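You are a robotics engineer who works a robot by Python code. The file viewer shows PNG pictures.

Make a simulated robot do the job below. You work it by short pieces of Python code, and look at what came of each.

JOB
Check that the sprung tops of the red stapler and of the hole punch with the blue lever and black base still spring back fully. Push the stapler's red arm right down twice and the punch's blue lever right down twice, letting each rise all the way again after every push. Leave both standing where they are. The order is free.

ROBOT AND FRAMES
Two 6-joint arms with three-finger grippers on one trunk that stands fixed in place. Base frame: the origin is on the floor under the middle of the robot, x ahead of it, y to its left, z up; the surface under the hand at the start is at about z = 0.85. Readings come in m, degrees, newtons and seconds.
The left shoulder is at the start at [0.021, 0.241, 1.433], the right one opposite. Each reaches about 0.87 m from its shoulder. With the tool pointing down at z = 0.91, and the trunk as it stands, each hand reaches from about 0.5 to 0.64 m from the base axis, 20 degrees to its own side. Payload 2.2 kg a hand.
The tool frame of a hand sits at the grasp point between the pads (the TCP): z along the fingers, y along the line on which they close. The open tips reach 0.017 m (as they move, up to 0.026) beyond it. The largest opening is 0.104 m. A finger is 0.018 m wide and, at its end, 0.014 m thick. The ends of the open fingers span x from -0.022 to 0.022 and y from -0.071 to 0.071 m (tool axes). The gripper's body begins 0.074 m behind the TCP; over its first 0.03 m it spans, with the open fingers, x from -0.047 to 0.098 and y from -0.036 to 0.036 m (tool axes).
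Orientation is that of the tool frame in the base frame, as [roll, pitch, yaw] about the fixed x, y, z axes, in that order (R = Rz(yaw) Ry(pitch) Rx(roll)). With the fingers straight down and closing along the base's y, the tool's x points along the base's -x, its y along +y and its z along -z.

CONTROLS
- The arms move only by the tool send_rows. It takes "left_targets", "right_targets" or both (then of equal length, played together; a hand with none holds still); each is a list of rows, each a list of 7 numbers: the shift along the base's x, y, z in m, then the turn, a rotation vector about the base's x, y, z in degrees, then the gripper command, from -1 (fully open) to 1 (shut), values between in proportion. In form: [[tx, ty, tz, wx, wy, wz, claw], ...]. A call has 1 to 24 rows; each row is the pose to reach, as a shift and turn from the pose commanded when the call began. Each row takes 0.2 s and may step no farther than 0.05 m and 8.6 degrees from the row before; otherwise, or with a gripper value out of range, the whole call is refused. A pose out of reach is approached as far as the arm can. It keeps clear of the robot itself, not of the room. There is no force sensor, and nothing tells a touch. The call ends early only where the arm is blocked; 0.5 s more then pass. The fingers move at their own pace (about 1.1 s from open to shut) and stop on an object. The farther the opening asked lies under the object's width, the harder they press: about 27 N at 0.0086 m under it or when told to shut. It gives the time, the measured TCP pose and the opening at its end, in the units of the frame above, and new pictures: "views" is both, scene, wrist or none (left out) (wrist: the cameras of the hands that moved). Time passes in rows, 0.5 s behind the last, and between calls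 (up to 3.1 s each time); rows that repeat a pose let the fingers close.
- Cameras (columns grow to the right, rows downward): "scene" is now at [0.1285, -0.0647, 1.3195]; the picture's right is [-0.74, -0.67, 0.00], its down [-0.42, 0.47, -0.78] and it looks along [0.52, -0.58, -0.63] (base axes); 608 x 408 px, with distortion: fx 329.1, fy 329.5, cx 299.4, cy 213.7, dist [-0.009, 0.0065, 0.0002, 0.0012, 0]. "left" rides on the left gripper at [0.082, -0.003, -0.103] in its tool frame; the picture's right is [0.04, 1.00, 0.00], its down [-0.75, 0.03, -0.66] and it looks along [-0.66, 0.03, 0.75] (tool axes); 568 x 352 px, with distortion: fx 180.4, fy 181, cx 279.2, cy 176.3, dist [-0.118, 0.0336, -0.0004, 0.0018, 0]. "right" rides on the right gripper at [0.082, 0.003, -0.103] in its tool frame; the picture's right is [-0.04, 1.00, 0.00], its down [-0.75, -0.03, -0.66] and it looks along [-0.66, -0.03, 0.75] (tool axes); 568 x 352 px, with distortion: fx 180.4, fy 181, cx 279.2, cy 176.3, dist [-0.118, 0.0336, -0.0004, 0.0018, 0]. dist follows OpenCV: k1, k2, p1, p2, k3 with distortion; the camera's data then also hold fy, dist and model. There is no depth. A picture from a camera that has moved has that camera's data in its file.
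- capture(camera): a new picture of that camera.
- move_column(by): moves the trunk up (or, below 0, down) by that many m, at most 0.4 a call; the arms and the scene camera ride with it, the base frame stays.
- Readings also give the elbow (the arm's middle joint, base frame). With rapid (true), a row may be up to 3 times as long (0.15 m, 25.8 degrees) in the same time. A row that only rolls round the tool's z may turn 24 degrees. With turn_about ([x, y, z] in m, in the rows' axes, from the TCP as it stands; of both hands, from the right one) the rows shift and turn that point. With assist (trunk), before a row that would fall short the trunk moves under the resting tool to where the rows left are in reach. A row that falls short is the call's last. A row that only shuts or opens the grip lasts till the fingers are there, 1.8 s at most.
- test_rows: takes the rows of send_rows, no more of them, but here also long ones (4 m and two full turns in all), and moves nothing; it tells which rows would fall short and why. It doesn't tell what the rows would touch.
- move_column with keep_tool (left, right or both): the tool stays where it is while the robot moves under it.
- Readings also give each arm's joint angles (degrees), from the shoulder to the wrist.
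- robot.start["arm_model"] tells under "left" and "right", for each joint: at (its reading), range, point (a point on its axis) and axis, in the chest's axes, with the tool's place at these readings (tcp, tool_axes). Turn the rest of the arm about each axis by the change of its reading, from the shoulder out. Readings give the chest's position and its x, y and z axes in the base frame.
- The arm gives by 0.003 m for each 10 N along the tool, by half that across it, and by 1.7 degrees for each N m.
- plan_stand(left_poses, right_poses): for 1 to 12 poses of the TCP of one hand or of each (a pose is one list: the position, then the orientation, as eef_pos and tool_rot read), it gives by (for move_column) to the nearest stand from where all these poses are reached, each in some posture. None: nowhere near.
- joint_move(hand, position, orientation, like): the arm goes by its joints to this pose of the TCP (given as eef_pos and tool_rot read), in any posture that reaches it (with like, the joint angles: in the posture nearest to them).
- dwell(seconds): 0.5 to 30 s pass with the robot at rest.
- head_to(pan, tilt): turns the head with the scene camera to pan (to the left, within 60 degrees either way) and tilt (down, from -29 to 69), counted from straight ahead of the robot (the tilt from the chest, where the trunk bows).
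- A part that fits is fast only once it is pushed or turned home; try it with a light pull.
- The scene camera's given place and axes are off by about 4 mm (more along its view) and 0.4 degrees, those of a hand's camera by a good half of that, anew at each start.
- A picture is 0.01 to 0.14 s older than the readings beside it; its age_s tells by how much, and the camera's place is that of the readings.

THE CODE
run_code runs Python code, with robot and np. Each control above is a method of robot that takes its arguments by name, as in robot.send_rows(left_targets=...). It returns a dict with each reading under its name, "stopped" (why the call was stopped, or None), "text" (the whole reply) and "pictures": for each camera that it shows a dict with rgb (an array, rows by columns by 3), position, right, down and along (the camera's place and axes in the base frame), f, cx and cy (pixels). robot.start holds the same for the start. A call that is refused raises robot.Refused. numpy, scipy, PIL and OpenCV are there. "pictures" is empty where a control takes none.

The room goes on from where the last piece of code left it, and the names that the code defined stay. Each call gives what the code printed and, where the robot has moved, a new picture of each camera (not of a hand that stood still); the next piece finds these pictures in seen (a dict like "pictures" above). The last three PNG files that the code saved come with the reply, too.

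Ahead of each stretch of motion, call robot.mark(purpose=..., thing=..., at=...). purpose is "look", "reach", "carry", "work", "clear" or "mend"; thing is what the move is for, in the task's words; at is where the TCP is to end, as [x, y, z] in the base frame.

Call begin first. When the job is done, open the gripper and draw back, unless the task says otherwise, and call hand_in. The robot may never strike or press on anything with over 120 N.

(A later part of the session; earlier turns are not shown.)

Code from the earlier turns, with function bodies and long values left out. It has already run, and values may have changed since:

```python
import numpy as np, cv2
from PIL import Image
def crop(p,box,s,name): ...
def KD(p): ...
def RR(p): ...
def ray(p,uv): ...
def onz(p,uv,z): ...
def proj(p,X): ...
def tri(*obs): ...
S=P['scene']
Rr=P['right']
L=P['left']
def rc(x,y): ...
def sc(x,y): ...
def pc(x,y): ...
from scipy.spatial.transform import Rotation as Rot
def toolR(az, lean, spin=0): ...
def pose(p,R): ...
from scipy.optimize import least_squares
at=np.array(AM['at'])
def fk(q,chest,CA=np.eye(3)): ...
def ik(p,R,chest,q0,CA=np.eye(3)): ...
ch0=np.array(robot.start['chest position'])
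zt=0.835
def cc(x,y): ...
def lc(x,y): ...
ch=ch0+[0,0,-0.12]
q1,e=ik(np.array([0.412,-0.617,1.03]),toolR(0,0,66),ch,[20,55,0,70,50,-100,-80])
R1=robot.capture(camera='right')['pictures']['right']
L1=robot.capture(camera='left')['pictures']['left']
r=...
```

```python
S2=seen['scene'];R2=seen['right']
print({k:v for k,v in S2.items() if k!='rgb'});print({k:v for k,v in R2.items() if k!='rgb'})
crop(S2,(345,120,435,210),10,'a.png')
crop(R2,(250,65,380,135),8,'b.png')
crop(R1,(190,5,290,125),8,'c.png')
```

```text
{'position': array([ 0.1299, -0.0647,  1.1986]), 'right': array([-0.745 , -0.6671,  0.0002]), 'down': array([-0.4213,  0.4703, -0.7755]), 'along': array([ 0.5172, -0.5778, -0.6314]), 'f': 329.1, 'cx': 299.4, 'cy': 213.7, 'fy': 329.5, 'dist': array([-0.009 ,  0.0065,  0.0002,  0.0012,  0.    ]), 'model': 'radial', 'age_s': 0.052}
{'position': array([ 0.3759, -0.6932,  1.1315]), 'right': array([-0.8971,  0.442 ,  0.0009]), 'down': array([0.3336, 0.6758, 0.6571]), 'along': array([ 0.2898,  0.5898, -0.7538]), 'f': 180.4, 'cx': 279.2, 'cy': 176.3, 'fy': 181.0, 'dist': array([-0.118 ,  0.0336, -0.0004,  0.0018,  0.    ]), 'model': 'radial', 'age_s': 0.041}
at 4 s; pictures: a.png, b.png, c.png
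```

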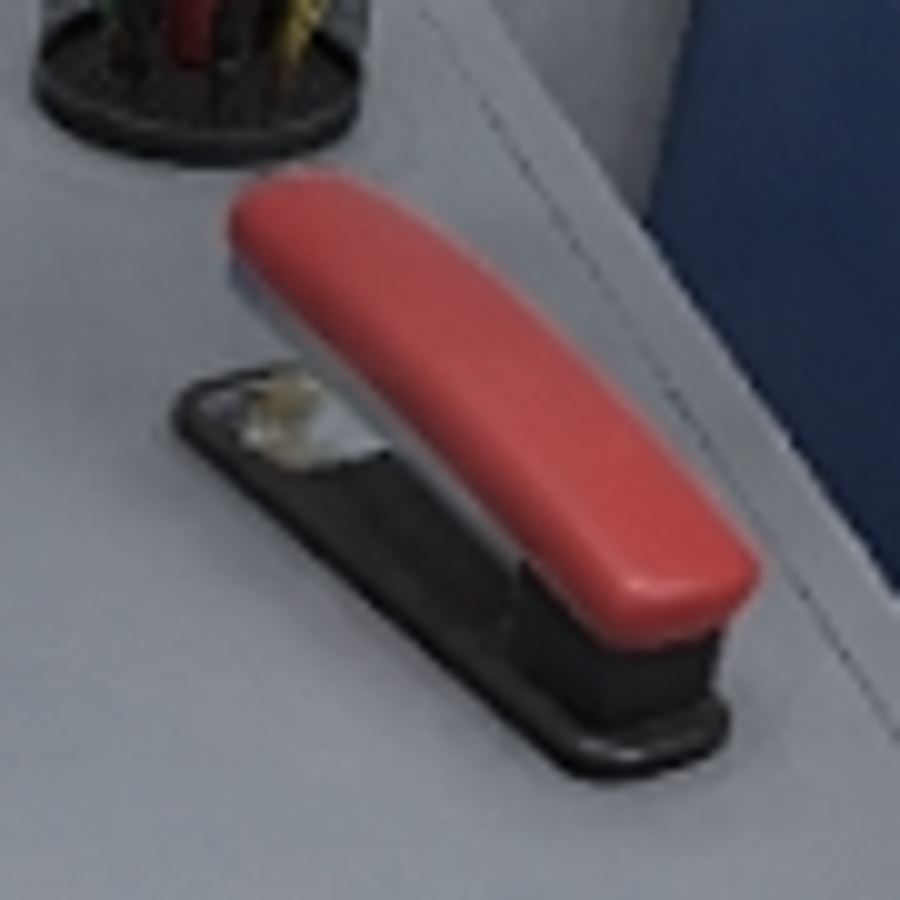

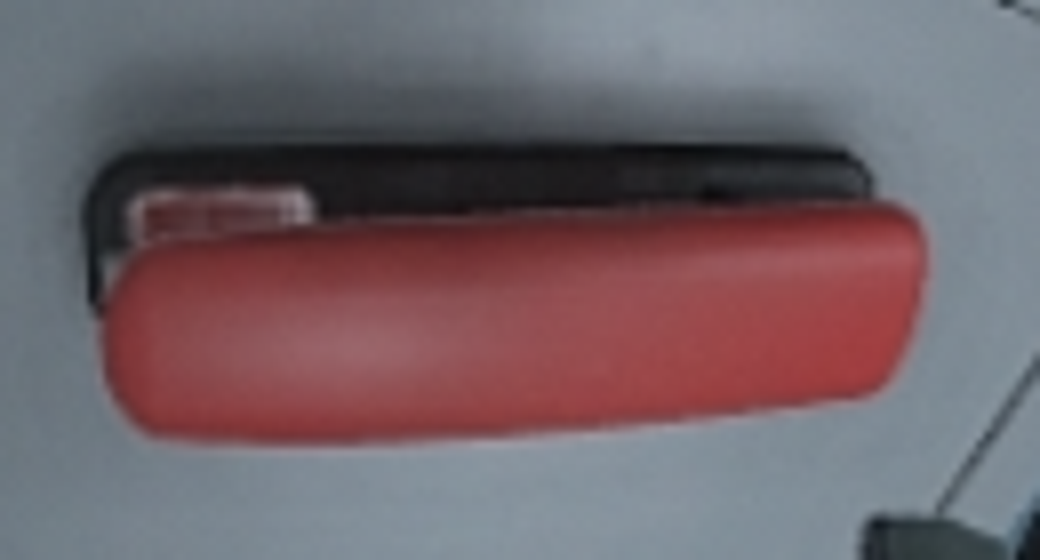

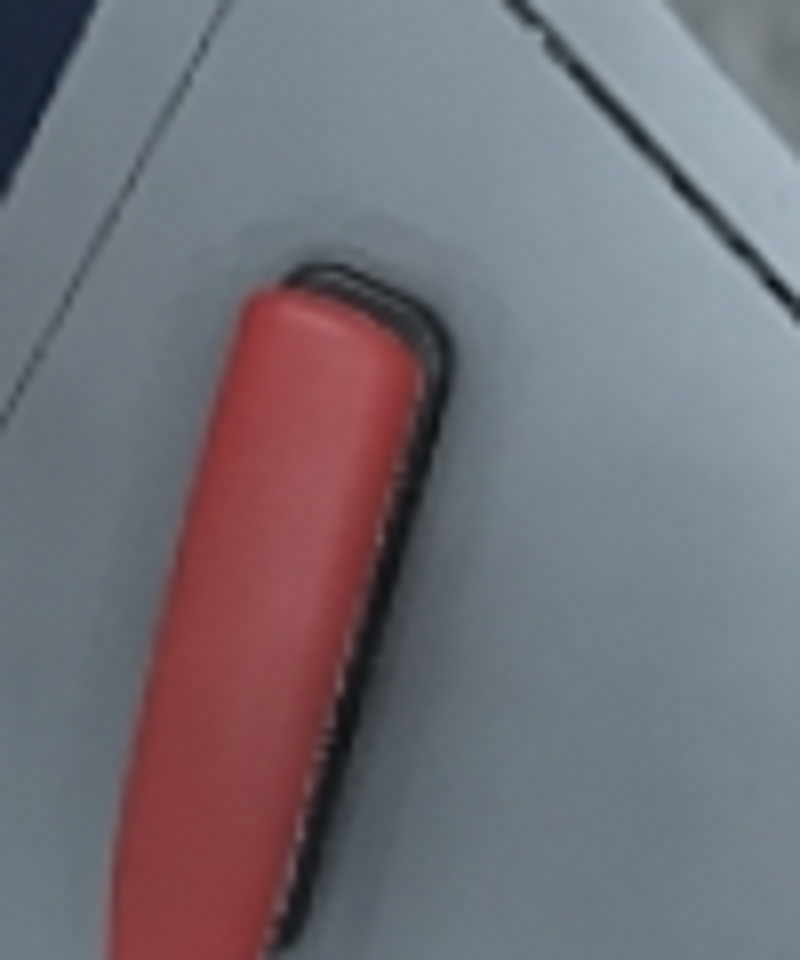

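```python
from scipy.ndimage import map_coordinates
card0=np.array([[0.4996,-0.4784,0.837],[0.4493,-0.4202,0.837],[0.5462,-0.3347,0.837],[0.5982,-0.3926,0.837]])
def quad(p,init):
    g=p['rgb'].astype(float).mean(2)
    c=init.copy()
    for it in range(3):
        lines=[]
        for i in range(4):
            a,b=c[i],c[(i+1)%4];d=(b-a)/np.linalg.norm(b-a);n=np.array([d[1],-d[0]])
            if n@(a-c.mean(0))<0:n=-n
            E=[]
            for s in np.linspace(.15,.85,15):
                m=a+(b-a)*s;ts=np.linspace(-3,3,61)
                v=map_coordinates(g,[m[1]+ts*n[1],m[0]+ts*n[0]],order=3,mode='nearest')
                k=np.argmin(np.gradient(v));E.append(m+ts[k]*n)
            l=cv2.fitLine(np.array(E,np.float32),cv2.DIST_HUBER,0,.01,.01).ravel();lines.append(l)
        for i in range(4):
            l1,l2=lines[i-1],lines[i]
            t=np.linalg.solve(np.array([l1[:2],-l2[:2]]).T,l2[2:]-l1[2:]);c[i]=l1[2:]+t[0]*l1[:2]
    return c
views={'S':S,'S2':S2,'Rr':Rr,'R1':R1,'R2':R2}
Q={k:quad(p,proj(p,card0)) for k,p in views.items()}
for k in Q: print(k,(Q[k]-proj(views[k],card0)).round(1).tolist())
for i in range(4): print(tri(*[(views[k],Q[k][i]) for k in ('Rr','R1','R2')]),tri(*[(views[k],Q[k][i]) for k in views]))
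def adj(p,x):
    R=RR(p);q=dict(p);q['position']=np.array(p['position'])+R@x[:3];R2_=R@Rot.from_rotvec(x[3:]).as_matrix()
    q['right'],q['down'],q['along']=R2_.T;return q
def res(x):
    X=np.c_[x[12:20].reshape(4,2),np.full(4,x[20])];o=[]
    for k,p in views.items():
        o.append(((proj(adj(p,x[:6] if k[0]=='S' else x[6:12]),X)-Q[k])/0.4).ravel())
    o.append(x[:6]/np.array([.003,.003,.005,.005,.005,.005]));o.append(x[6:12]/np.array([.002,.002,.003,.003,.003,.003]))
    return np.concatenate(o)
sol=least_squares(res,np.r_[np.zeros(12),card0[:,:2].ravel(),0.837],x_scale=0.001);xs=sol.x
print(xs,np.abs(sol.fun).max(),np.sqrt(np.mean(sol.fun**2)))
AS=lambda p:adj(p,xs[:6]);AR=lambda p:adj(p,xs[6:12])
V={k:(AS(p) if k[0]=='S' else AR(p)) for k,p in views.items()}
def redness(p):
    a=p['rgb'].astype(float);return a[...,0]-(a[...,1]+a[...,2])/2
o0=np.array([0.412,-0.6184,0]);ua=np.array([np.cos(np.radians(-24)),np.sin(np.radians(-24)),0]);va=np.array([-ua[1],ua[0],0])
us=np.arange(-.14,.05,.001);vs=np.arange(-.035,.035,.001);zs=np.arange(.85,.92,.001)
G=np.stack(np.meshgrid(us,vs,zs,indexing='ij'),-1).reshape(-1,3)
W=o0+G[:,:1]*ua+G[:,1:2]*va+G[:,2:]*[0,0,1]
ok=np.ones(len(W),bool)
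for k,p in V.items():
    uv=proj(p,W[ok]);ok[ok]=map_coordinates(redness(p),[uv[:,1],uv[:,0]],order=1)>22
Gk=G[ok]
for u in np.arange(-.13,.04,.01):
    s=Gk[np.abs(Gk[:,0]-u)<.0006]
    if len(s): print(round(u,3),'v',s[:,1].min().round(3),s[:,1].max().round(3),'z',s[:,2].min().round(3),s[:,2].max().round(3),'vtop',s[s[:,2]>s[:,2].max()-.003,1].mean().round(4))
print(Gk[:,0].min(),Gk[:,0].max())
```

```text
S [[0.4, 0.3], [0.3, 0.3], [0.4, 0.3], [0.8, 0.8]]
S2 [[-0.0, -1.0], [0.5, -0.3], [0.2, -0.9], [0.8, -0.6]]
Rr [[0.1, 0.8], [0.4, 0.4], [0.3, 0.8], [-0.1, 0.7]]
R1 [[0.6, 1.1], [1.3, 0.4], [1.1, 1.1], [0.6, 0.9]]
R2 [[1.2, 3.4], [1.8, 2.7], [0.6, 2.6], [0.8, 2.2]]
(array([ 0.4962, -0.4782,  0.8488]), [0.0007, 0.0009, 0.0004]) (array([ 0.4982, -0.4764,  0.842 ]), [0.0031, 0.0009, 0.0025, 0.0014, 0.003])
(array([ 0.4463, -0.4203,  0.8471]), [0.0008, 0.0007, 0.0001]) (array([ 0.4473, -0.4181,  0.8414]), [0.0017, 0.0015, 0.0023, 0.001, 0.0024])
(array([ 0.5433, -0.3362,  0.8468]), [0.0006, 0.0009, 0.0006]) (array([ 0.5448, -0.3336,  0.8417]), [0.0029, 0.0015, 0.002, 0.001, 0.0028])
(array([ 0.5939, -0.3941,  0.8463]), [0.0009, 0.0008, 0.0002]) (array([ 0.5959, -0.392 ,  0.8409]), [0.0037, 0.0015, 0.0025, 0.0014, 0.0027])
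[ 0.0004 -0.0011  0.0019  0.0048  0.0002  0.0023  0.0002 -0.0002  0.0002  0.0018  0.0016  0.0008  0.4968 -0.4768  0.446  -0.4188  0.5428 -0.3351  0.593
 -0.393   0.8453] 1.2136517007132142 0.46135964539667196
-0.11 v -0.014 0.02 z 0.865 0.901 vtop 0.0047
-0.1 v -0.014 0.02 z 0.857 0.908 vtop 0.0081
-0.09 v -0.015 0.021 z 0.852 0.911 vtop 0.0086
-0.08 v -0.015 0.021 z 0.853 0.913 vtop 0.0086
-0.07 v -0.015 0.02 z 0.855 0.915 vtop 0.0088
-0.06 v -0.016 0.02 z 0.856 0.916 vtop 0.0088
-0.05 v -0.016 0.02 z 0.858 0.917 vtop 0.0089
-0.04 v -0.016 0.02 z 0.86 0.918 vtop 0.0096
-0.03 v -0.016 0.02 z 0.861 0.918 vtop 0.0093
-0.02 v -0.016 0.02 z 0.863 0.917 vtop 0.0095
-0.01 v -0.016 0.019 z 0.864 0.916 vtop 0.0098
-0.0 v -0.018 0.019 z 0.861 0.913 vtop 0.0095
0.01 v -0.018 0.017 z 0.861 0.907 vtop 0.0065
0.02 v -0.008 0.013 z 0.871 0.901 vtop 0.0015
-0.119 0.02300000000000013
at 4 s; pictures: none, as the robot has not moved
```

```python
zt=0.846
def uvz(X): X=np.array(X);return np.array([(X-o0)@ua,(X-o0)@va,X[2]]).round(4)
def cr(x0,y0,s): return lambda x,y:(x0+(x+.5)/s-.5,y0+(y+.5)/s-.5)
fa=cr(345,120,10);fb=cr(250,65,8);fc=cr(190,5,8)
print('R2 base right edge',[uvz(onz(V['R2'],fb(*u),zt)) for u in ((140,148),(500,144),(840,150))],'front',uvz(onz(V['R2'],fb(85,230),zt+.005)))
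print('R1 base left edge',[uvz(onz(V['R1'],fc(*u),zt)) for u in ((456,360),(385,640),(307,920))],'rear',uvz(onz(V['R1'],fc(380,275),zt+.005)))
print('S2 base left edge',[uvz(onz(V['S2'],fa(*u),zt)) for u in ((180,440),(570,772))])
def onv(p,uv,v):
    o,d=ray(p,uv);t=(v-(o-o0)@va)/(d@va);return uvz(o+t*d)
print('top silhouette on v=-0.006',[onv(V['S2'],fa(*u),-0.006) for u in ((310,168),(360,182),(440,225),(520,295),(640,420),(750,545))])
print('red lower left edge v=0.018',[onv(V['S2'],fa(*u),0.018) for u in ((235,250),(400,420),(600,635))])
print('magazine lower edge v=0.012',[onv(V['S2'],fa(*u),0.012) for u in ((232,283),(390,450),(515,565))])
print('anvil v=0.012',[onv(V['S2'],fa(*u),0.013) for u in ((200,415),(280,470))])
print('R2 far silhouette',[onv(V['R2'],fb(*u),0.014) for u in ((160,438),(300,445),(500,438),(700,418),(860,398))])
```

```text
R2 base right edge [array([ 0.0171, -0.018 ,  0.846 ]), array([-0.0494, -0.0164,  0.846 ]), array([-0.1137, -0.0146,  0.846 ])] front [ 0.0281 -0.005   0.851 ]
R1 base left edge [array([-0.1135,  0.0213,  0.846 ]), array([-0.0552,  0.0218,  0.846 ]), array([0.0166, 0.0198, 0.846 ])] rear [-0.123   0.0039  0.851 ]
S2 base left edge [array([0.0156, 0.0211, 0.846 ]), array([-0.1145,  0.0213,  0.846 ])]
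top silhouette on v=-0.006 [array([ 0.021 , -0.006 ,  0.8999]), array([ 0.0047, -0.006 ,  0.9041]), array([-0.021 , -0.006 ,  0.9064]), array([-0.0467, -0.006 ,  0.9038]), array([-0.084 , -0.006 ,  0.8965]), array([-0.1165, -0.006 ,  0.8885])]
red lower left edge v=0.018 [array([0.0102, 0.018 , 0.8917]), array([-0.0478,  0.018 ,  0.8832]), array([-0.1106,  0.018 ,  0.8725])]
magazine lower edge v=0.012 [array([0.0175, 0.012 , 0.8796]), array([-0.0395,  0.012 ,  0.8708]), array([-0.0796,  0.012 ,  0.8677])]
anvil v=0.012 [array([0.0207, 0.013 , 0.8474]), array([-0.0085,  0.013 ,  0.8498])]
R2 far silhouette [array([0.0131, 0.014 , 0.9047]), array([-0.0097,  0.014 ,  0.9097]), array([-0.0421,  0.014 ,  0.9093]), array([-0.0765,  0.014 ,  0.903 ]), array([-0.1064,  0.014 ,  0.8953])]
at 4 s; pictures: none, as the robot has not moved
```

```python
def ease(n): 
    t=np.arange(1,n+1)/n; return t*t*(3-2*t)
def show(r): print(r['t'],r['stopped'],r['right_eef_pos'],r['right_tool_rot'],r['right_gripper_width'],r['right_joint angles'],r['chest position'])
cmd=np.array([0.412,-0.6184,1.0296])
tgt=o0+va*0.001+ua*(-0.002)+[0,0,0.944]
rows=[[*((tgt-cmd)*s),0,0,0,1] for s in ease(6)]
robot.mark(purpose='reach',thing="red stapler's arm",at=[float(x) for x in tgt])
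r=robot.send_rows(right_targets=[[float(x) for x in w] for w in rows],views='both');show(r);cmd=tgt.copy();print(cmd)
S3=r['pictures']['scene'];R3=r['pictures']['right']
crop(S3,(345,90,435,210),8,'a.png')
crop(R3,(220,70,420,220),5,'b.png')
```

```text
6.1 None [0.4109, -0.6137, 0.9446] [-179.8, -0.2, -113.9] 0.0 [16.4, 55.9, 0.0, 75.8, 53.4, -97.0, -77.9] [0.0043, 0.0004, 1.3126]
[ 0.4106 -0.6167  0.944 ]
at 6 s; pictures: scene, right, a.png, b.png
```

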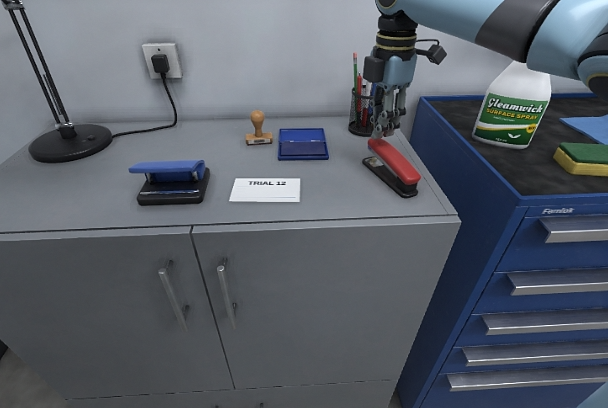

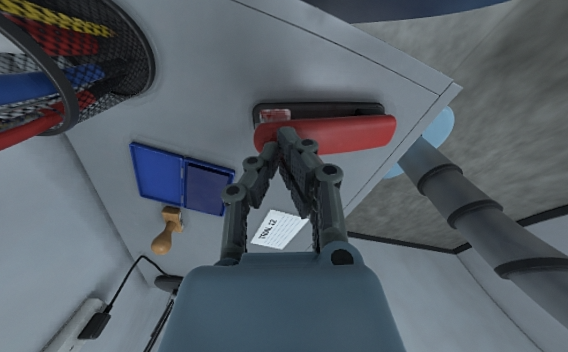

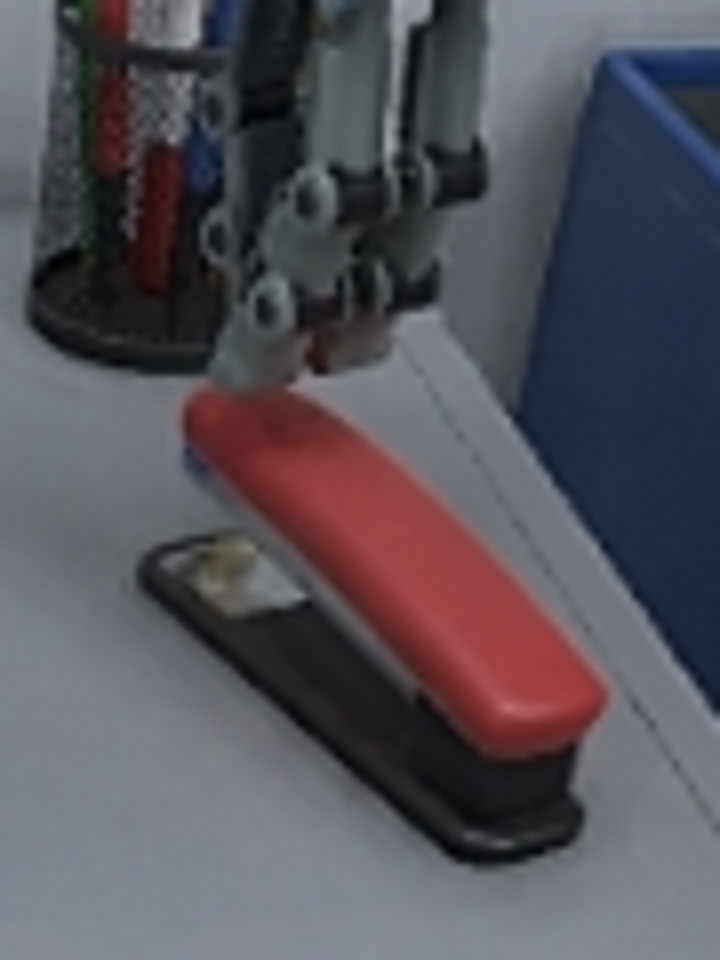

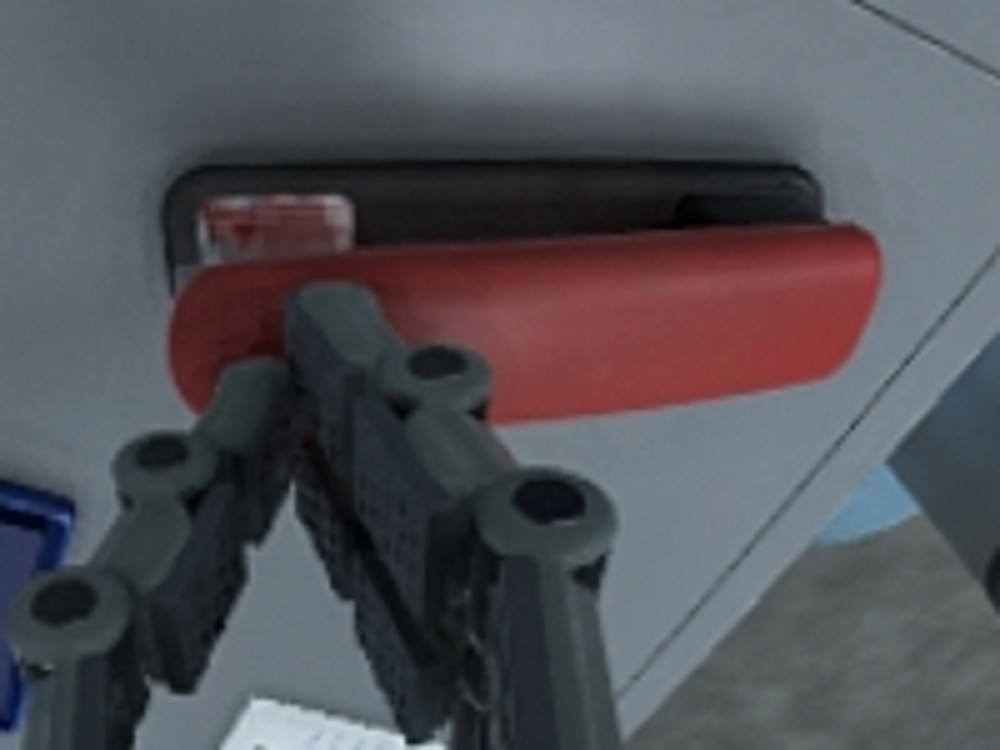

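```python
S3a,R3a=AS(S3),AR(R3)
fa3=cr(345,90,8);fb3=cr(220,70,5)
tcp=np.array(r['right_eef_pos']);print('tcp',uvz(tcp))
vt=uvz(tcp)[1]
print('near finger tip',onv(R3a,fb3(330,283),vt-0.022),'thumb',onv(R3a,fb3(255,358),vt-0.009))
print('scene tips',onv(S3a,fa3(235,395),vt+0.022),onv(S3a,fa3(385,360),vt-0.022))
print(uvz(tri((S3a,fa3(385,358)),(R3a,fb3(345,284)))[0]))
print('base edge',[uvz(onz(R3a,fb3(*u),zt)) for u in ((210,165),(500,160),(790,165))])
print('red near edge',[onv(R3a,fb3(*u),-0.015) for u in ((230,265),(500,242),(850,223))])
print('red far edge',[onv(R3a,fb3(*u),0.014) for u in ((500,426),(650,408),(820,380))])
```

```text
tcp [-0.0029  0.0038  0.9446]
near finger tip [-0.0089 -0.0182  0.915 ] thumb [ 0.0038 -0.0052  0.9149]
scene tips [-0.0159  0.0258  0.9172] [-0.0149 -0.0182  0.917 ]
[-0.0119 -0.0194  0.9165]
base edge [array([ 0.0159, -0.0152,  0.846 ]), array([-0.0482, -0.0141,  0.846 ]), array([-0.1146, -0.0125,  0.846 ])]
red near edge [array([ 0.0081, -0.015 ,  0.8995]), array([-0.0398, -0.015 ,  0.8933]), array([-0.1082, -0.015 ,  0.8859])]
red far edge [array([-0.0399,  0.014 ,  0.9088]), array([-0.0695,  0.014 ,  0.904 ]), array([-0.1074,  0.014 ,  0.8949])]
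at 6 s; pictures: none, as the robot has not moved
```

```python
cmd=np.array([0.4106,-0.6153,0.9444])
def go(wps,views='both',claw=1):
    global cmd
    rows=[[*[float(x) for x in (np.array(w)-cmd)],0,0,0,claw] for w in wps]
    r=robot.send_rows(right_targets=rows,views=views);show(r);cmd=np.array(wps[-1],float);print('cmd',cmd,'meas-cmd',np.array(r['right_eef_pos'])-cmd);return r
base=np.array([0.4106,-0.6153,0])-0.001*va
def stp(z): return base+ua*0.005*np.clip((0.933-z)/0.02,0,1)+[0,0,z]
robot.mark(purpose='work',thing="red stapler's arm",at=[float(x) for x in stp(0.902)])
r=go([stp(z) for z in (0.936,0.927,0.917,0.908,0.902)])
S4=r['pictures']['scene'];R4=r['pictures']['right']
crop(S4,(345,90,435,210),8,'a.png')
crop(R4,(220,70,420,220),5,'b.png')
```

```text
7.5 None [0.4131, -0.6179, 0.9168] [-180.0, -0.3, -113.8] 0.0 [18.3, 52.0, 0.0, 70.2, 48.8, -94.7, -81.7] [0.0031, 0.003, 1.314]
cmd [ 0.4148 -0.6182  0.902 ] meas-cmd [-0.0017  0.0003  0.0148]
at 7 s; pictures: scene, right, a.png, b.png
```

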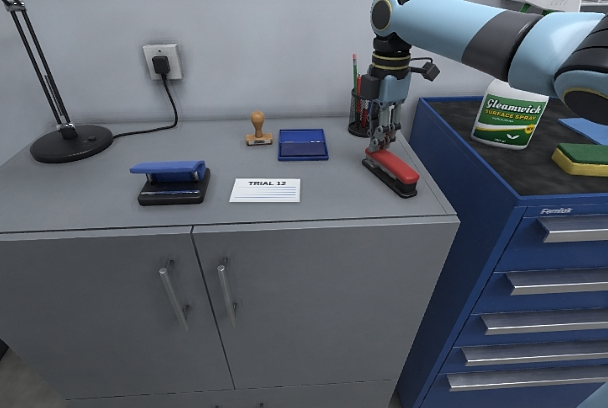

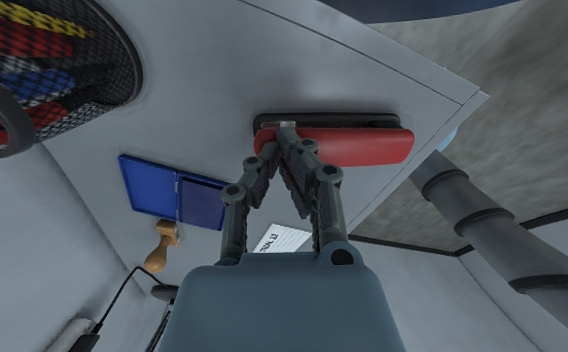

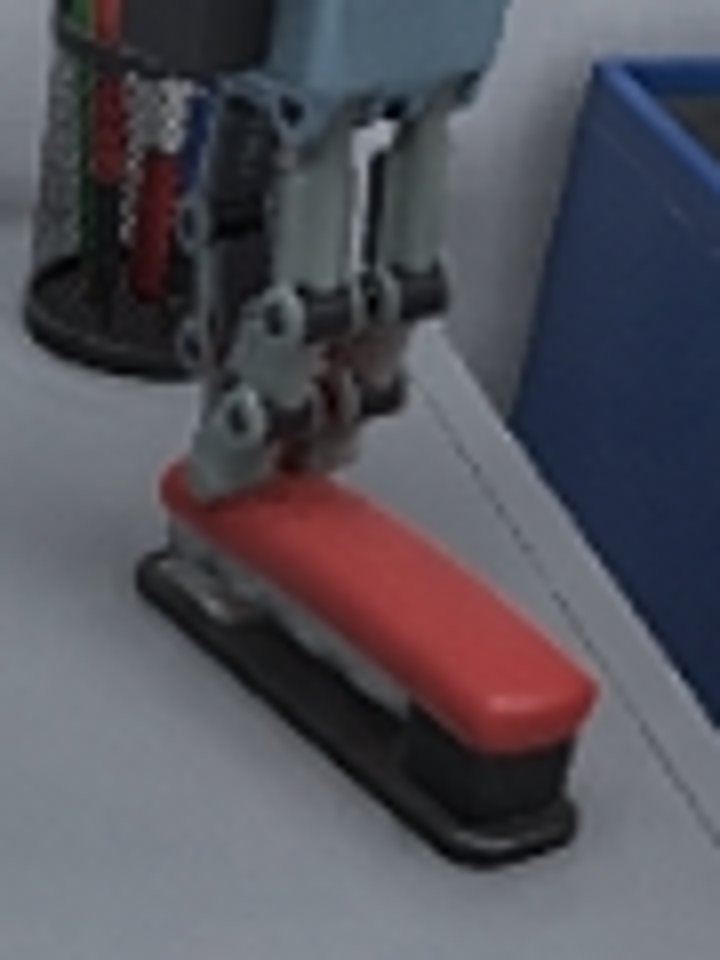

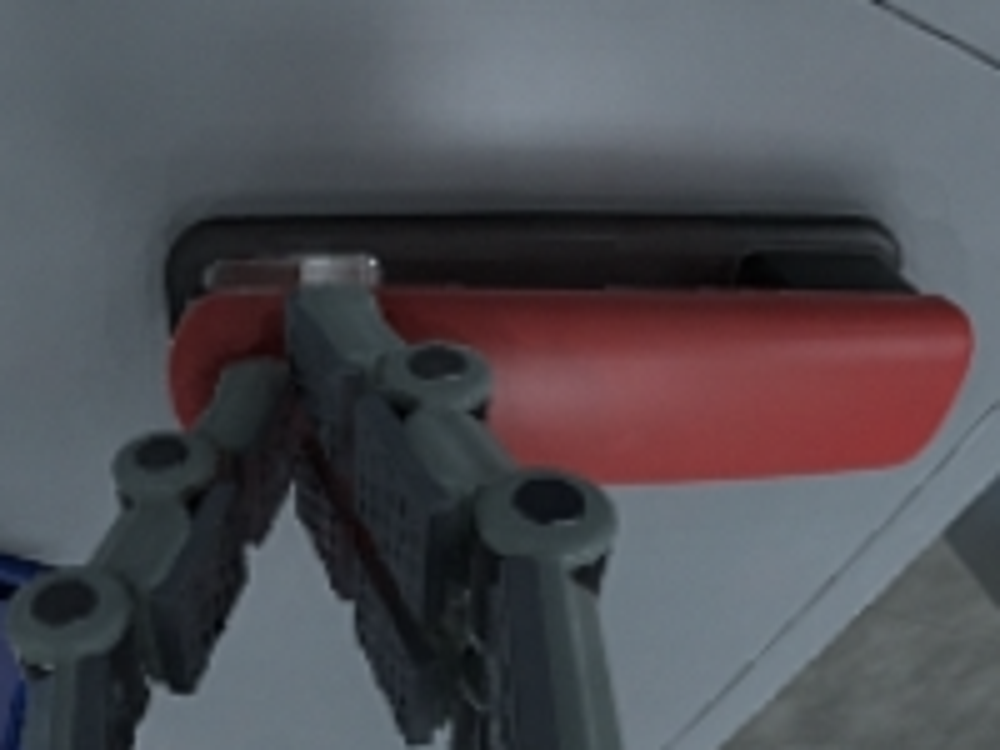

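```python
S4a,R4a=AS(S4),AR(R4)
print(S4['position'],S4['along'],S3['position'],S3['along'])
print('base corner',uvz(onz(S4a,fa3(140,590),zt)),uvz(onz(S3a,fa3(140,590),zt)))
print('red lower left edge',[onv(S4a,fa3(*u),0.018) for u in ((168,510),(320,612),(478,745))])
print('before',[onv(S3a,fa3(*u),0.018) for u in ((188,440),(330,580),(485,752))])
print('magazine lower',[onv(S4a,fa3(*u),0.012) for u in ((170,552),(290,635),(405,715))])
print('before',[onv(S3a,fa3(*u),0.012) for u in ((185,470),(305,600),(412,700))])
def crop2(p,box,s,name,g=1.0):
    a=p['rgb'][box[1]:box[3],box[0]:box[2]].astype(float)/255
    a=(np.clip(a*1.5,0,1)**g*255).astype(np.uint8)
    Image.fromarray(cv2.resize(a,None,fx=s,fy=s,interpolation=cv2.INTER_LANCZOS4)).save(name)
crop2(S4,(355,140,405,190),18,'a.png',0.7)
crop2(S3,(355,135,405,185),18,'b.png',0.7)
```

```text
[ 0.1274 -0.0619  1.1993] [ 0.5184 -0.5796 -0.6288] [ 0.1298 -0.0647  1.1986] [ 0.5172 -0.5779 -0.6313]
base corner [0.0183 0.0195 0.846 ] [0.0168 0.0214 0.846 ]
red lower left edge [array([0.013 , 0.018 , 0.8719]), array([-0.0516,  0.018 ,  0.8764]), array([-0.1114,  0.018 ,  0.8744])]
before [array([0.0099, 0.018 , 0.8918]), array([-0.0517,  0.018 ,  0.8842]), array([-0.1125,  0.018 ,  0.8726])]
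magazine lower [array([0.0176, 0.012 , 0.856 ]), array([-0.0352,  0.012 ,  0.8596]), array([-0.0805,  0.012 ,  0.8626])]
before [array([0.0173, 0.012 , 0.8787]), array([-0.0372,  0.012 ,  0.8696]), array([-0.0804,  0.012 ,  0.8659])]
at 7 s; pictures: a.png, b.png
```

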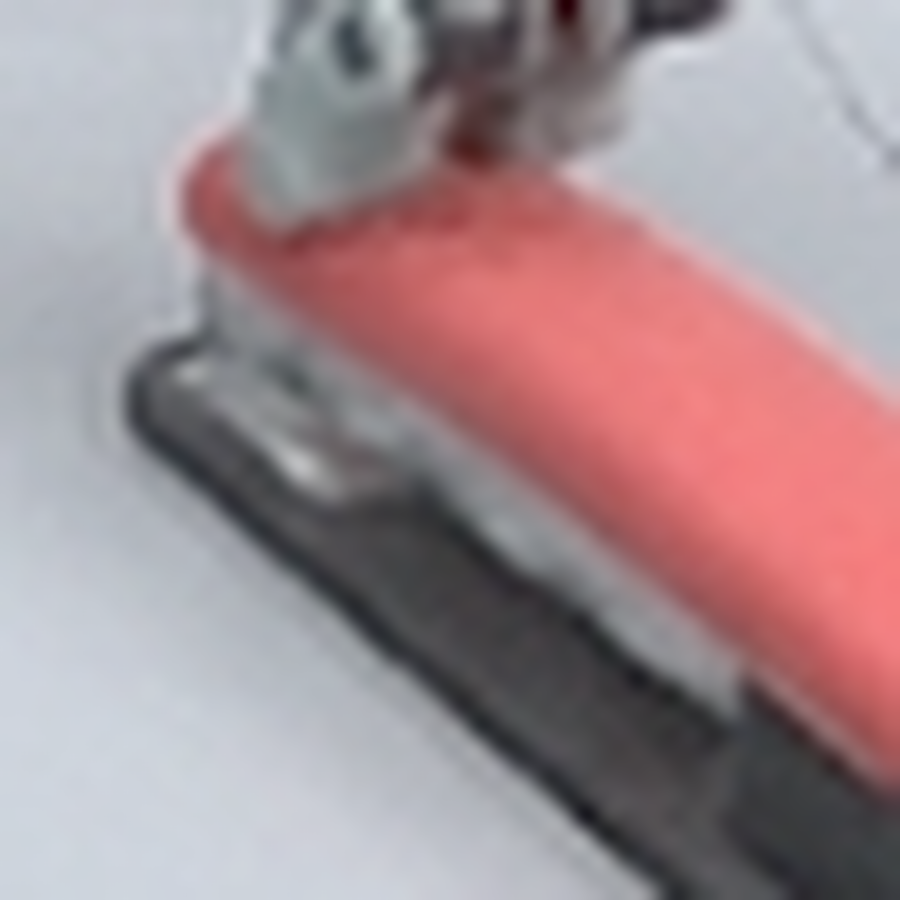

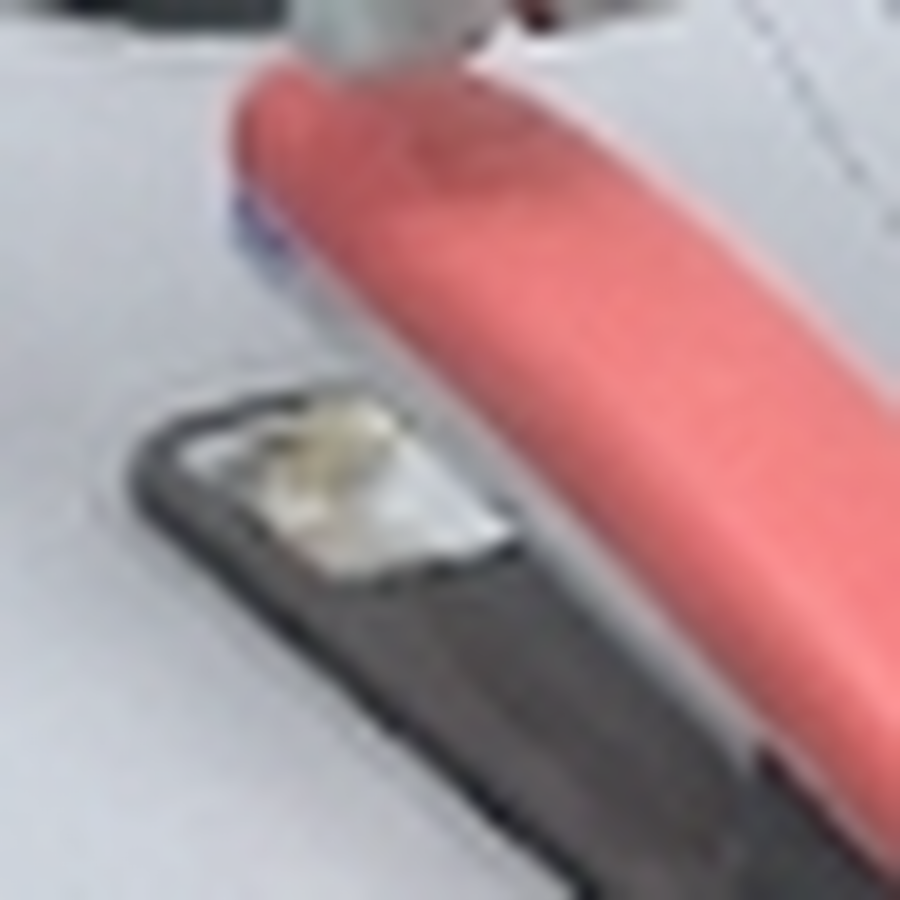

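```python
r=go([stp(0.897)])
S5=r['pictures']['scene'];R5=r['pictures']['right']
crop2(S5,(355,140,405,190),18,'a.png',0.7)
crop(R5,(220,70,420,220),5,'b.png')
```

```text
7.9 None [0.4131, -0.6179, 0.9165] [-180.0, -0.3, -113.8] 0.0 [18.5, 51.9, 0.0, 69.8, 48.5, -94.6, -82.0] [0.0013, 0.0043, 1.3125]
cmd [ 0.4148 -0.6182  0.897 ] meas-cmd [-0.0017  0.0003  0.0195]
at 8 s; pictures: scene, a.png, b.png
```

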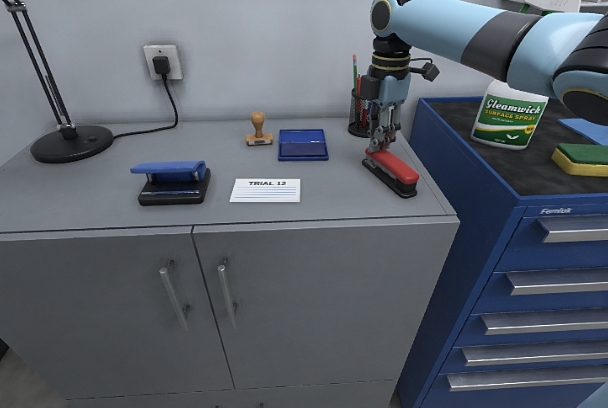

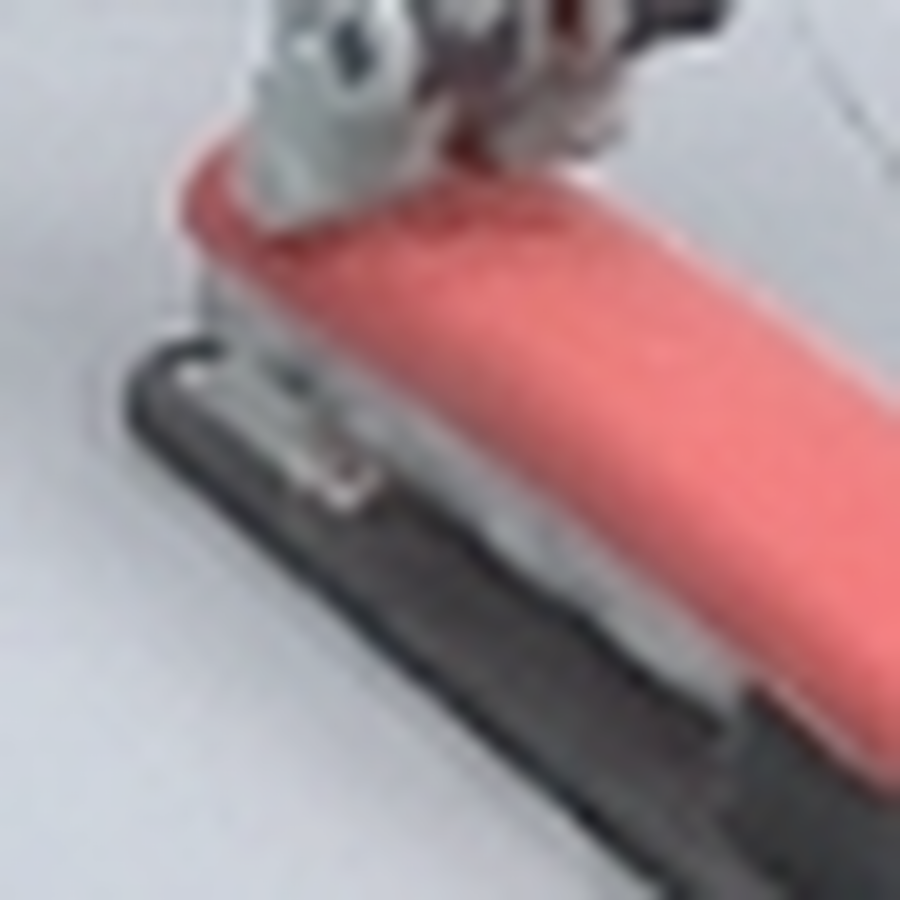

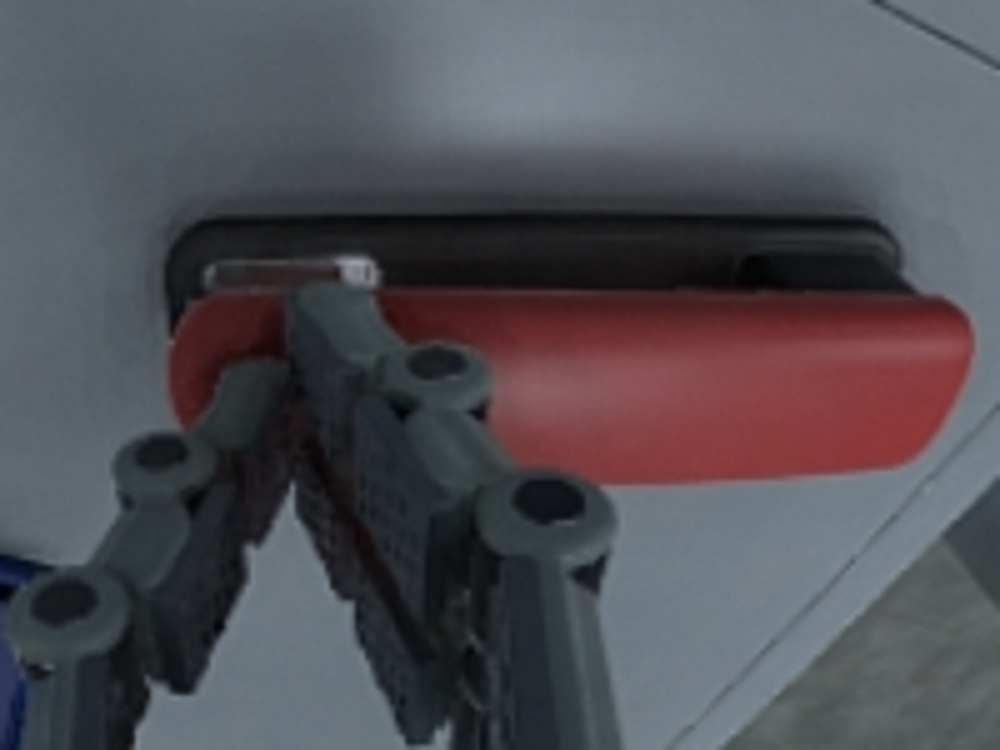

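```python
robot.mark(purpose='work',thing="red stapler's arm",at=[float(x) for x in stp(0.947)])
r=go([stp(z) for z in (0.908,0.922,0.937,0.947)])
S6=r['pictures']['scene'];R6=r['pictures']['right']
def side(ps,box,s,name):
    a=np.concatenate([p['rgb'][box[1]:box[3],box[0]:box[2]] for p in ps],1)
    Image.fromarray(cv2.resize(a,None,fx=s,fy=s,interpolation=cv2.INTER_CUBIC)).save(name)
side([S3,S6],(355,115,430,205),8,'a.png')
crop(R6,(220,70,420,220),5,'b.png')
```

```text
9.2 None [0.4096, -0.6167, 0.9471] [-180.0, -0.2, -113.9] 0.0 [16.5, 56.2, 0.0, 76.0, 53.6, -97.2, -77.8] [0.0055, 0.0009, 1.3129]
cmd [ 0.4102 -0.6162  0.947 ] meas-cmd [-0.0006 -0.0005  0.0001]
at 9 s; pictures: scene, right, left, a.png, b.png
```

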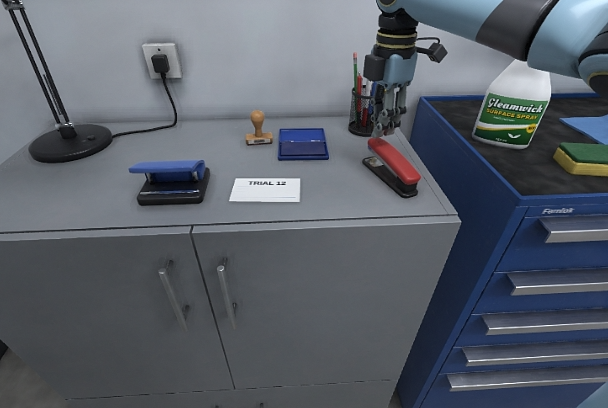

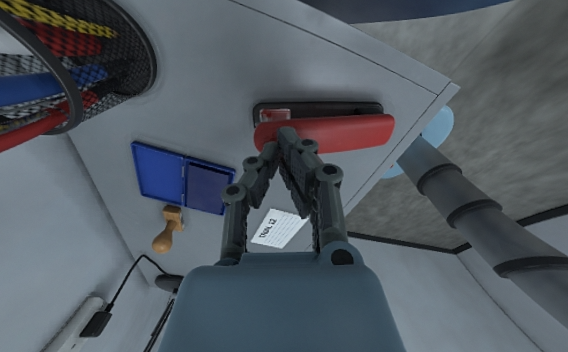

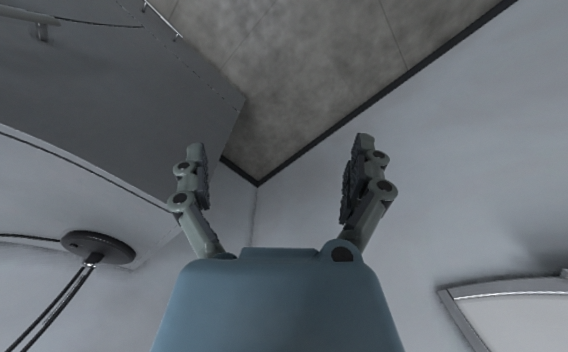

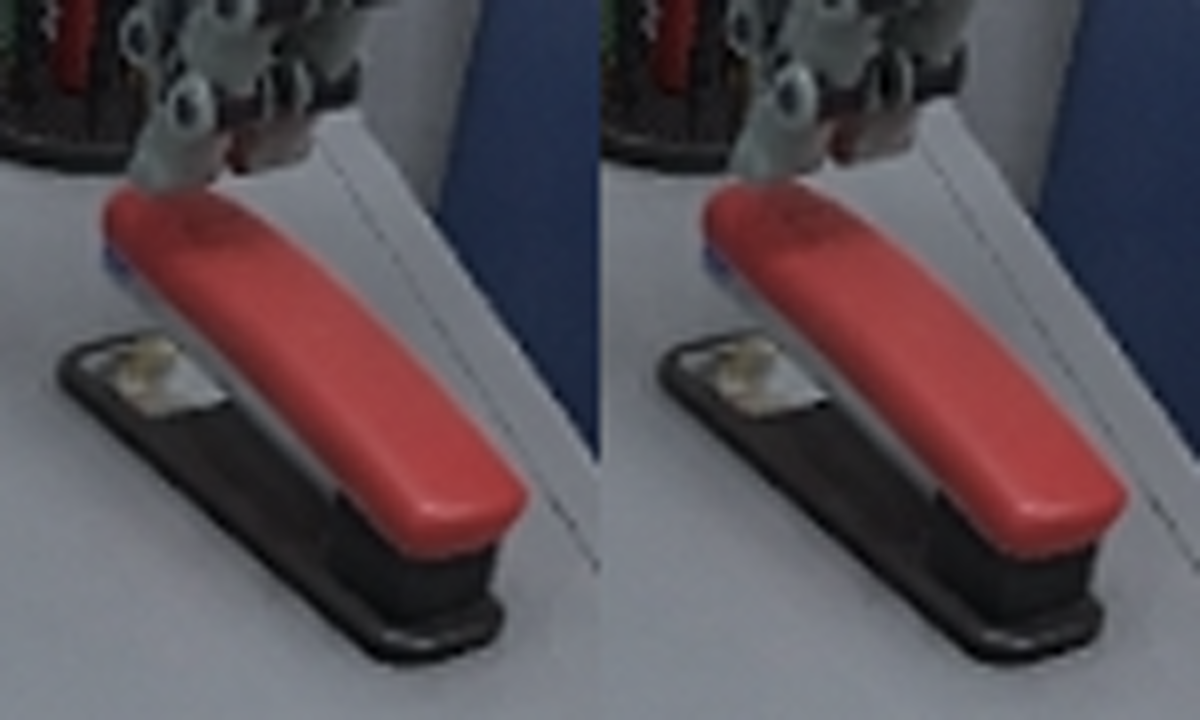

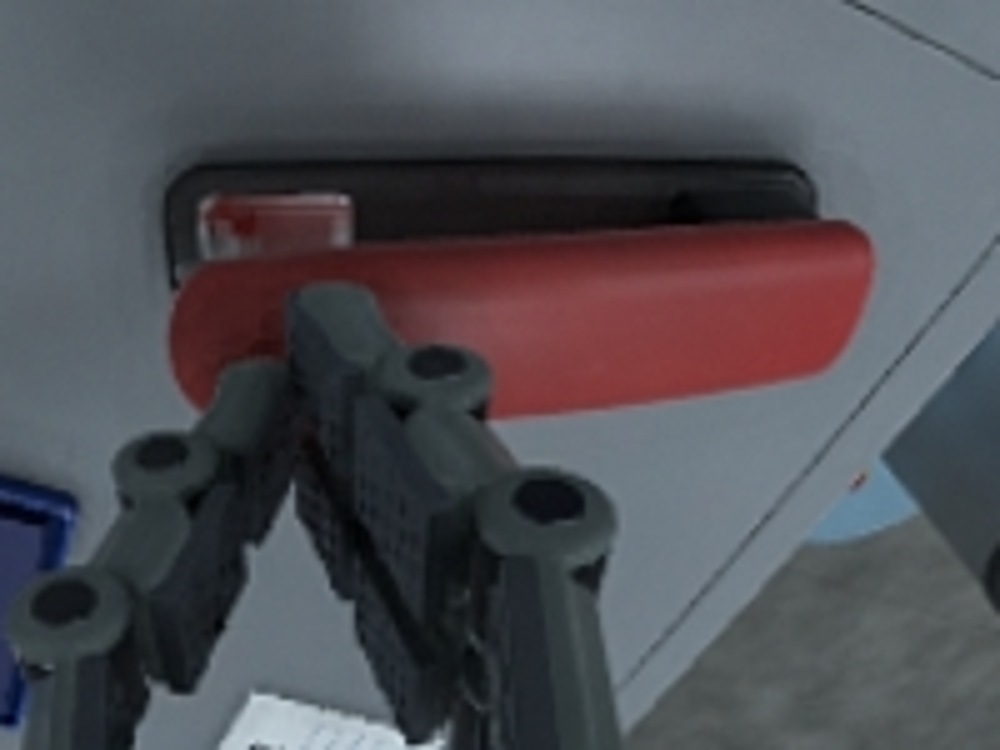

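```python
robot.mark(purpose='work',thing="red stapler's arm",at=[float(x) for x in stp(0.901)])
r=go([stp(z) for z in (0.938,0.927,0.916,0.907,0.901)])
S7=r['pictures']['scene'];R7=r['pictures']['right']
side([S5,S7],(355,115,430,205),8,'a.png')
crop(S2,(120,145,220,215),10,'b.png')
crop(R2,(225,212,290,262),14,'c.png')
```

```text
10.5 None [0.4145, -0.6181, 0.9152] [-179.7, -0.4, -113.8] 0.0 [18.2, 52.1, 0.0, 70.4, 48.8, -94.5, -81.6] [0.0027, 0.0032, 1.3138]
cmd [ 0.4148 -0.6182  0.901 ] meas-cmd [-0.0003  0.0001  0.0142]
at 11 s; pictures: scene, right, a.png, b.png, c.png
```

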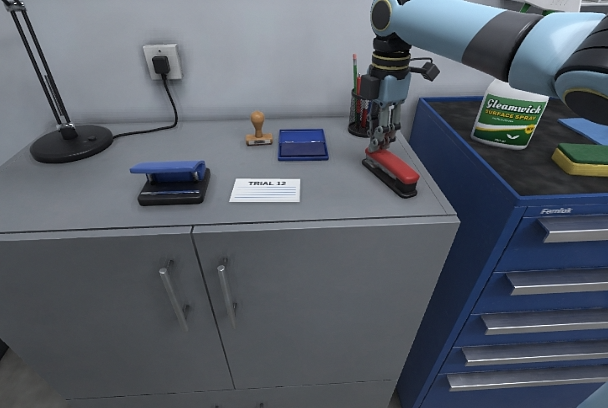

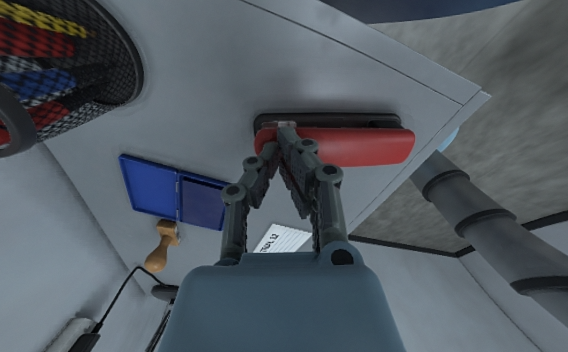

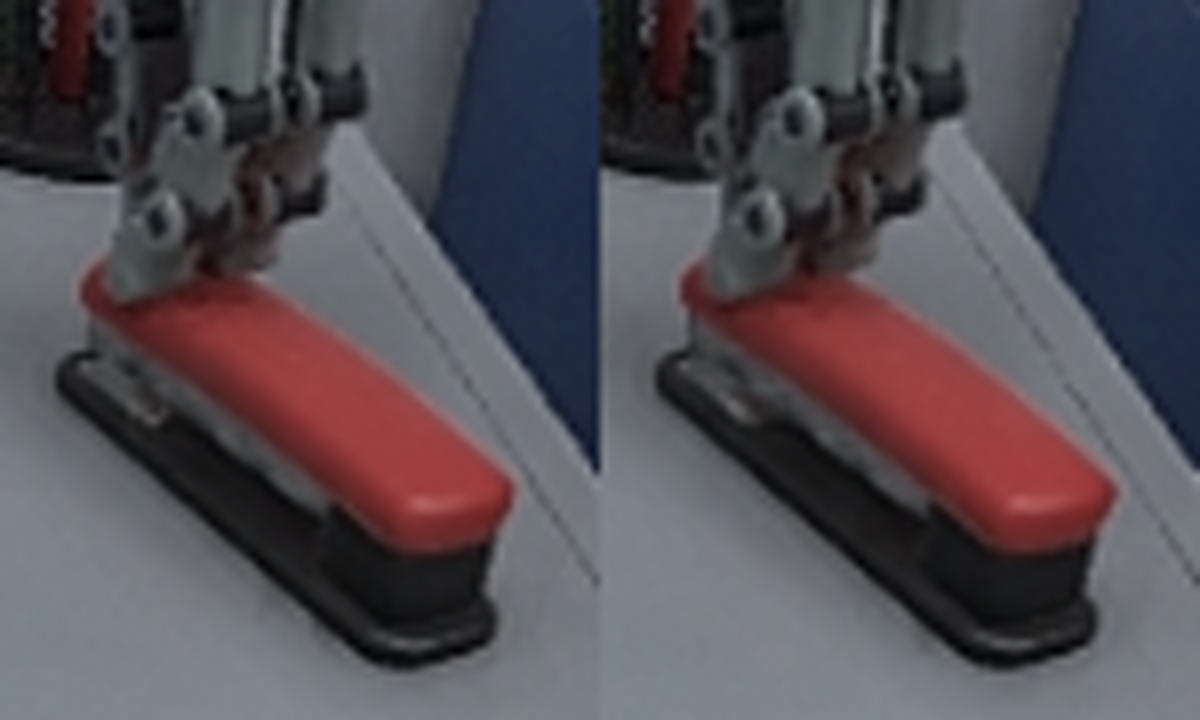

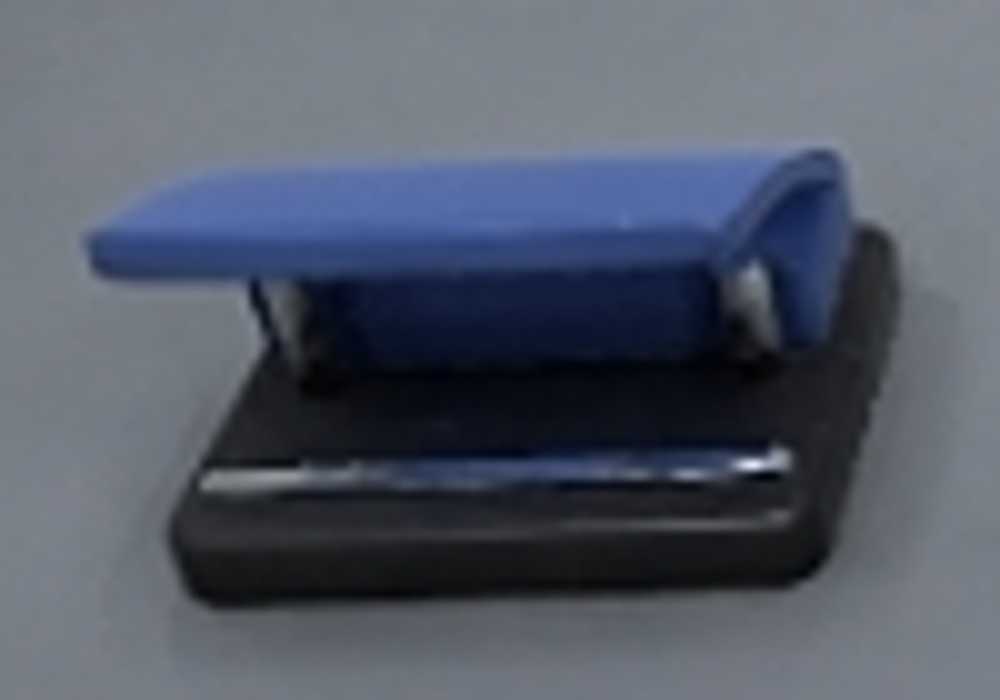

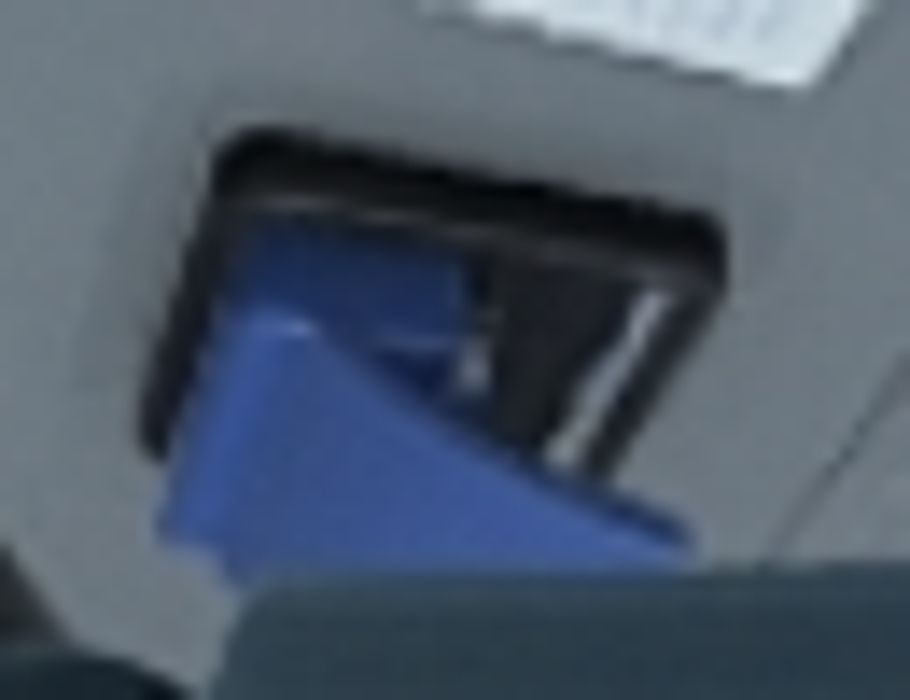

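```python
fs=cr(120,145,10);fr=cr(225,212,14)
print('lever front right',tri((V['S2'],fs(718,238)),(V['R2'],fr(692,548))),tri((V['S2'],fs(718,238)),(V['R2'],fr(692,548)),(V['S'],pc(636,342))))
print('lever rear right',tri((V['S2'],fs(835,160)),(V['R2'],fr(285,322))))
A=onz(V['S2'],fs(215,607),zt);B=onz(V['S2'],fs(795,586),zt);print('base front',A,B)
C=onz(V['R2'],fr(260,128),zt);D=onz(V['R2'],fr(700,212),zt);print('base right',C,D,np.degrees(np.arctan2(*(C-D)[1::-1])),np.degrees(np.arctan2(*(A-B)[1::-1]))-90)
FR=tri((V['S2'],fs(718,238)),(V['R2'],fr(692,548)))[0]
FL=onz(V['S2'],fs(88,238),FR[2]);print(FL,FR,(FL+FR)/2,np.linalg.norm(FL-FR),np.degrees(np.arctan2(*(FL-FR)[1::-1]))-90)
crop(R1,(335,140,415,230),10,'a.png')
crop(L1,(0,40,110,150),8,'b.png')
```

```text
lever front right (array([ 0.5833, -0.3009,  0.9123]), [0.0, 0.0]) (array([ 0.5827, -0.3018,  0.9126]), [0.0012, 0.0002, 0.0012])
lever rear right (array([ 0.6399, -0.3578,  0.8813]), [0.0001, 0.0001])
base front [ 0.6476 -0.2238  0.846 ] [ 0.5757 -0.2958  0.846 ]
base right [ 0.6419 -0.3717  0.846 ] [ 0.5783 -0.3094  0.846 ] -44.45908547807484 -44.934083778894205
[ 0.6628 -0.2304  0.9123] [ 0.5833 -0.3009  0.9123] [ 0.6231 -0.2657  0.9123] 0.10627420773328239 -48.460567702439526
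at 11 s; pictures: a.png, b.png
```

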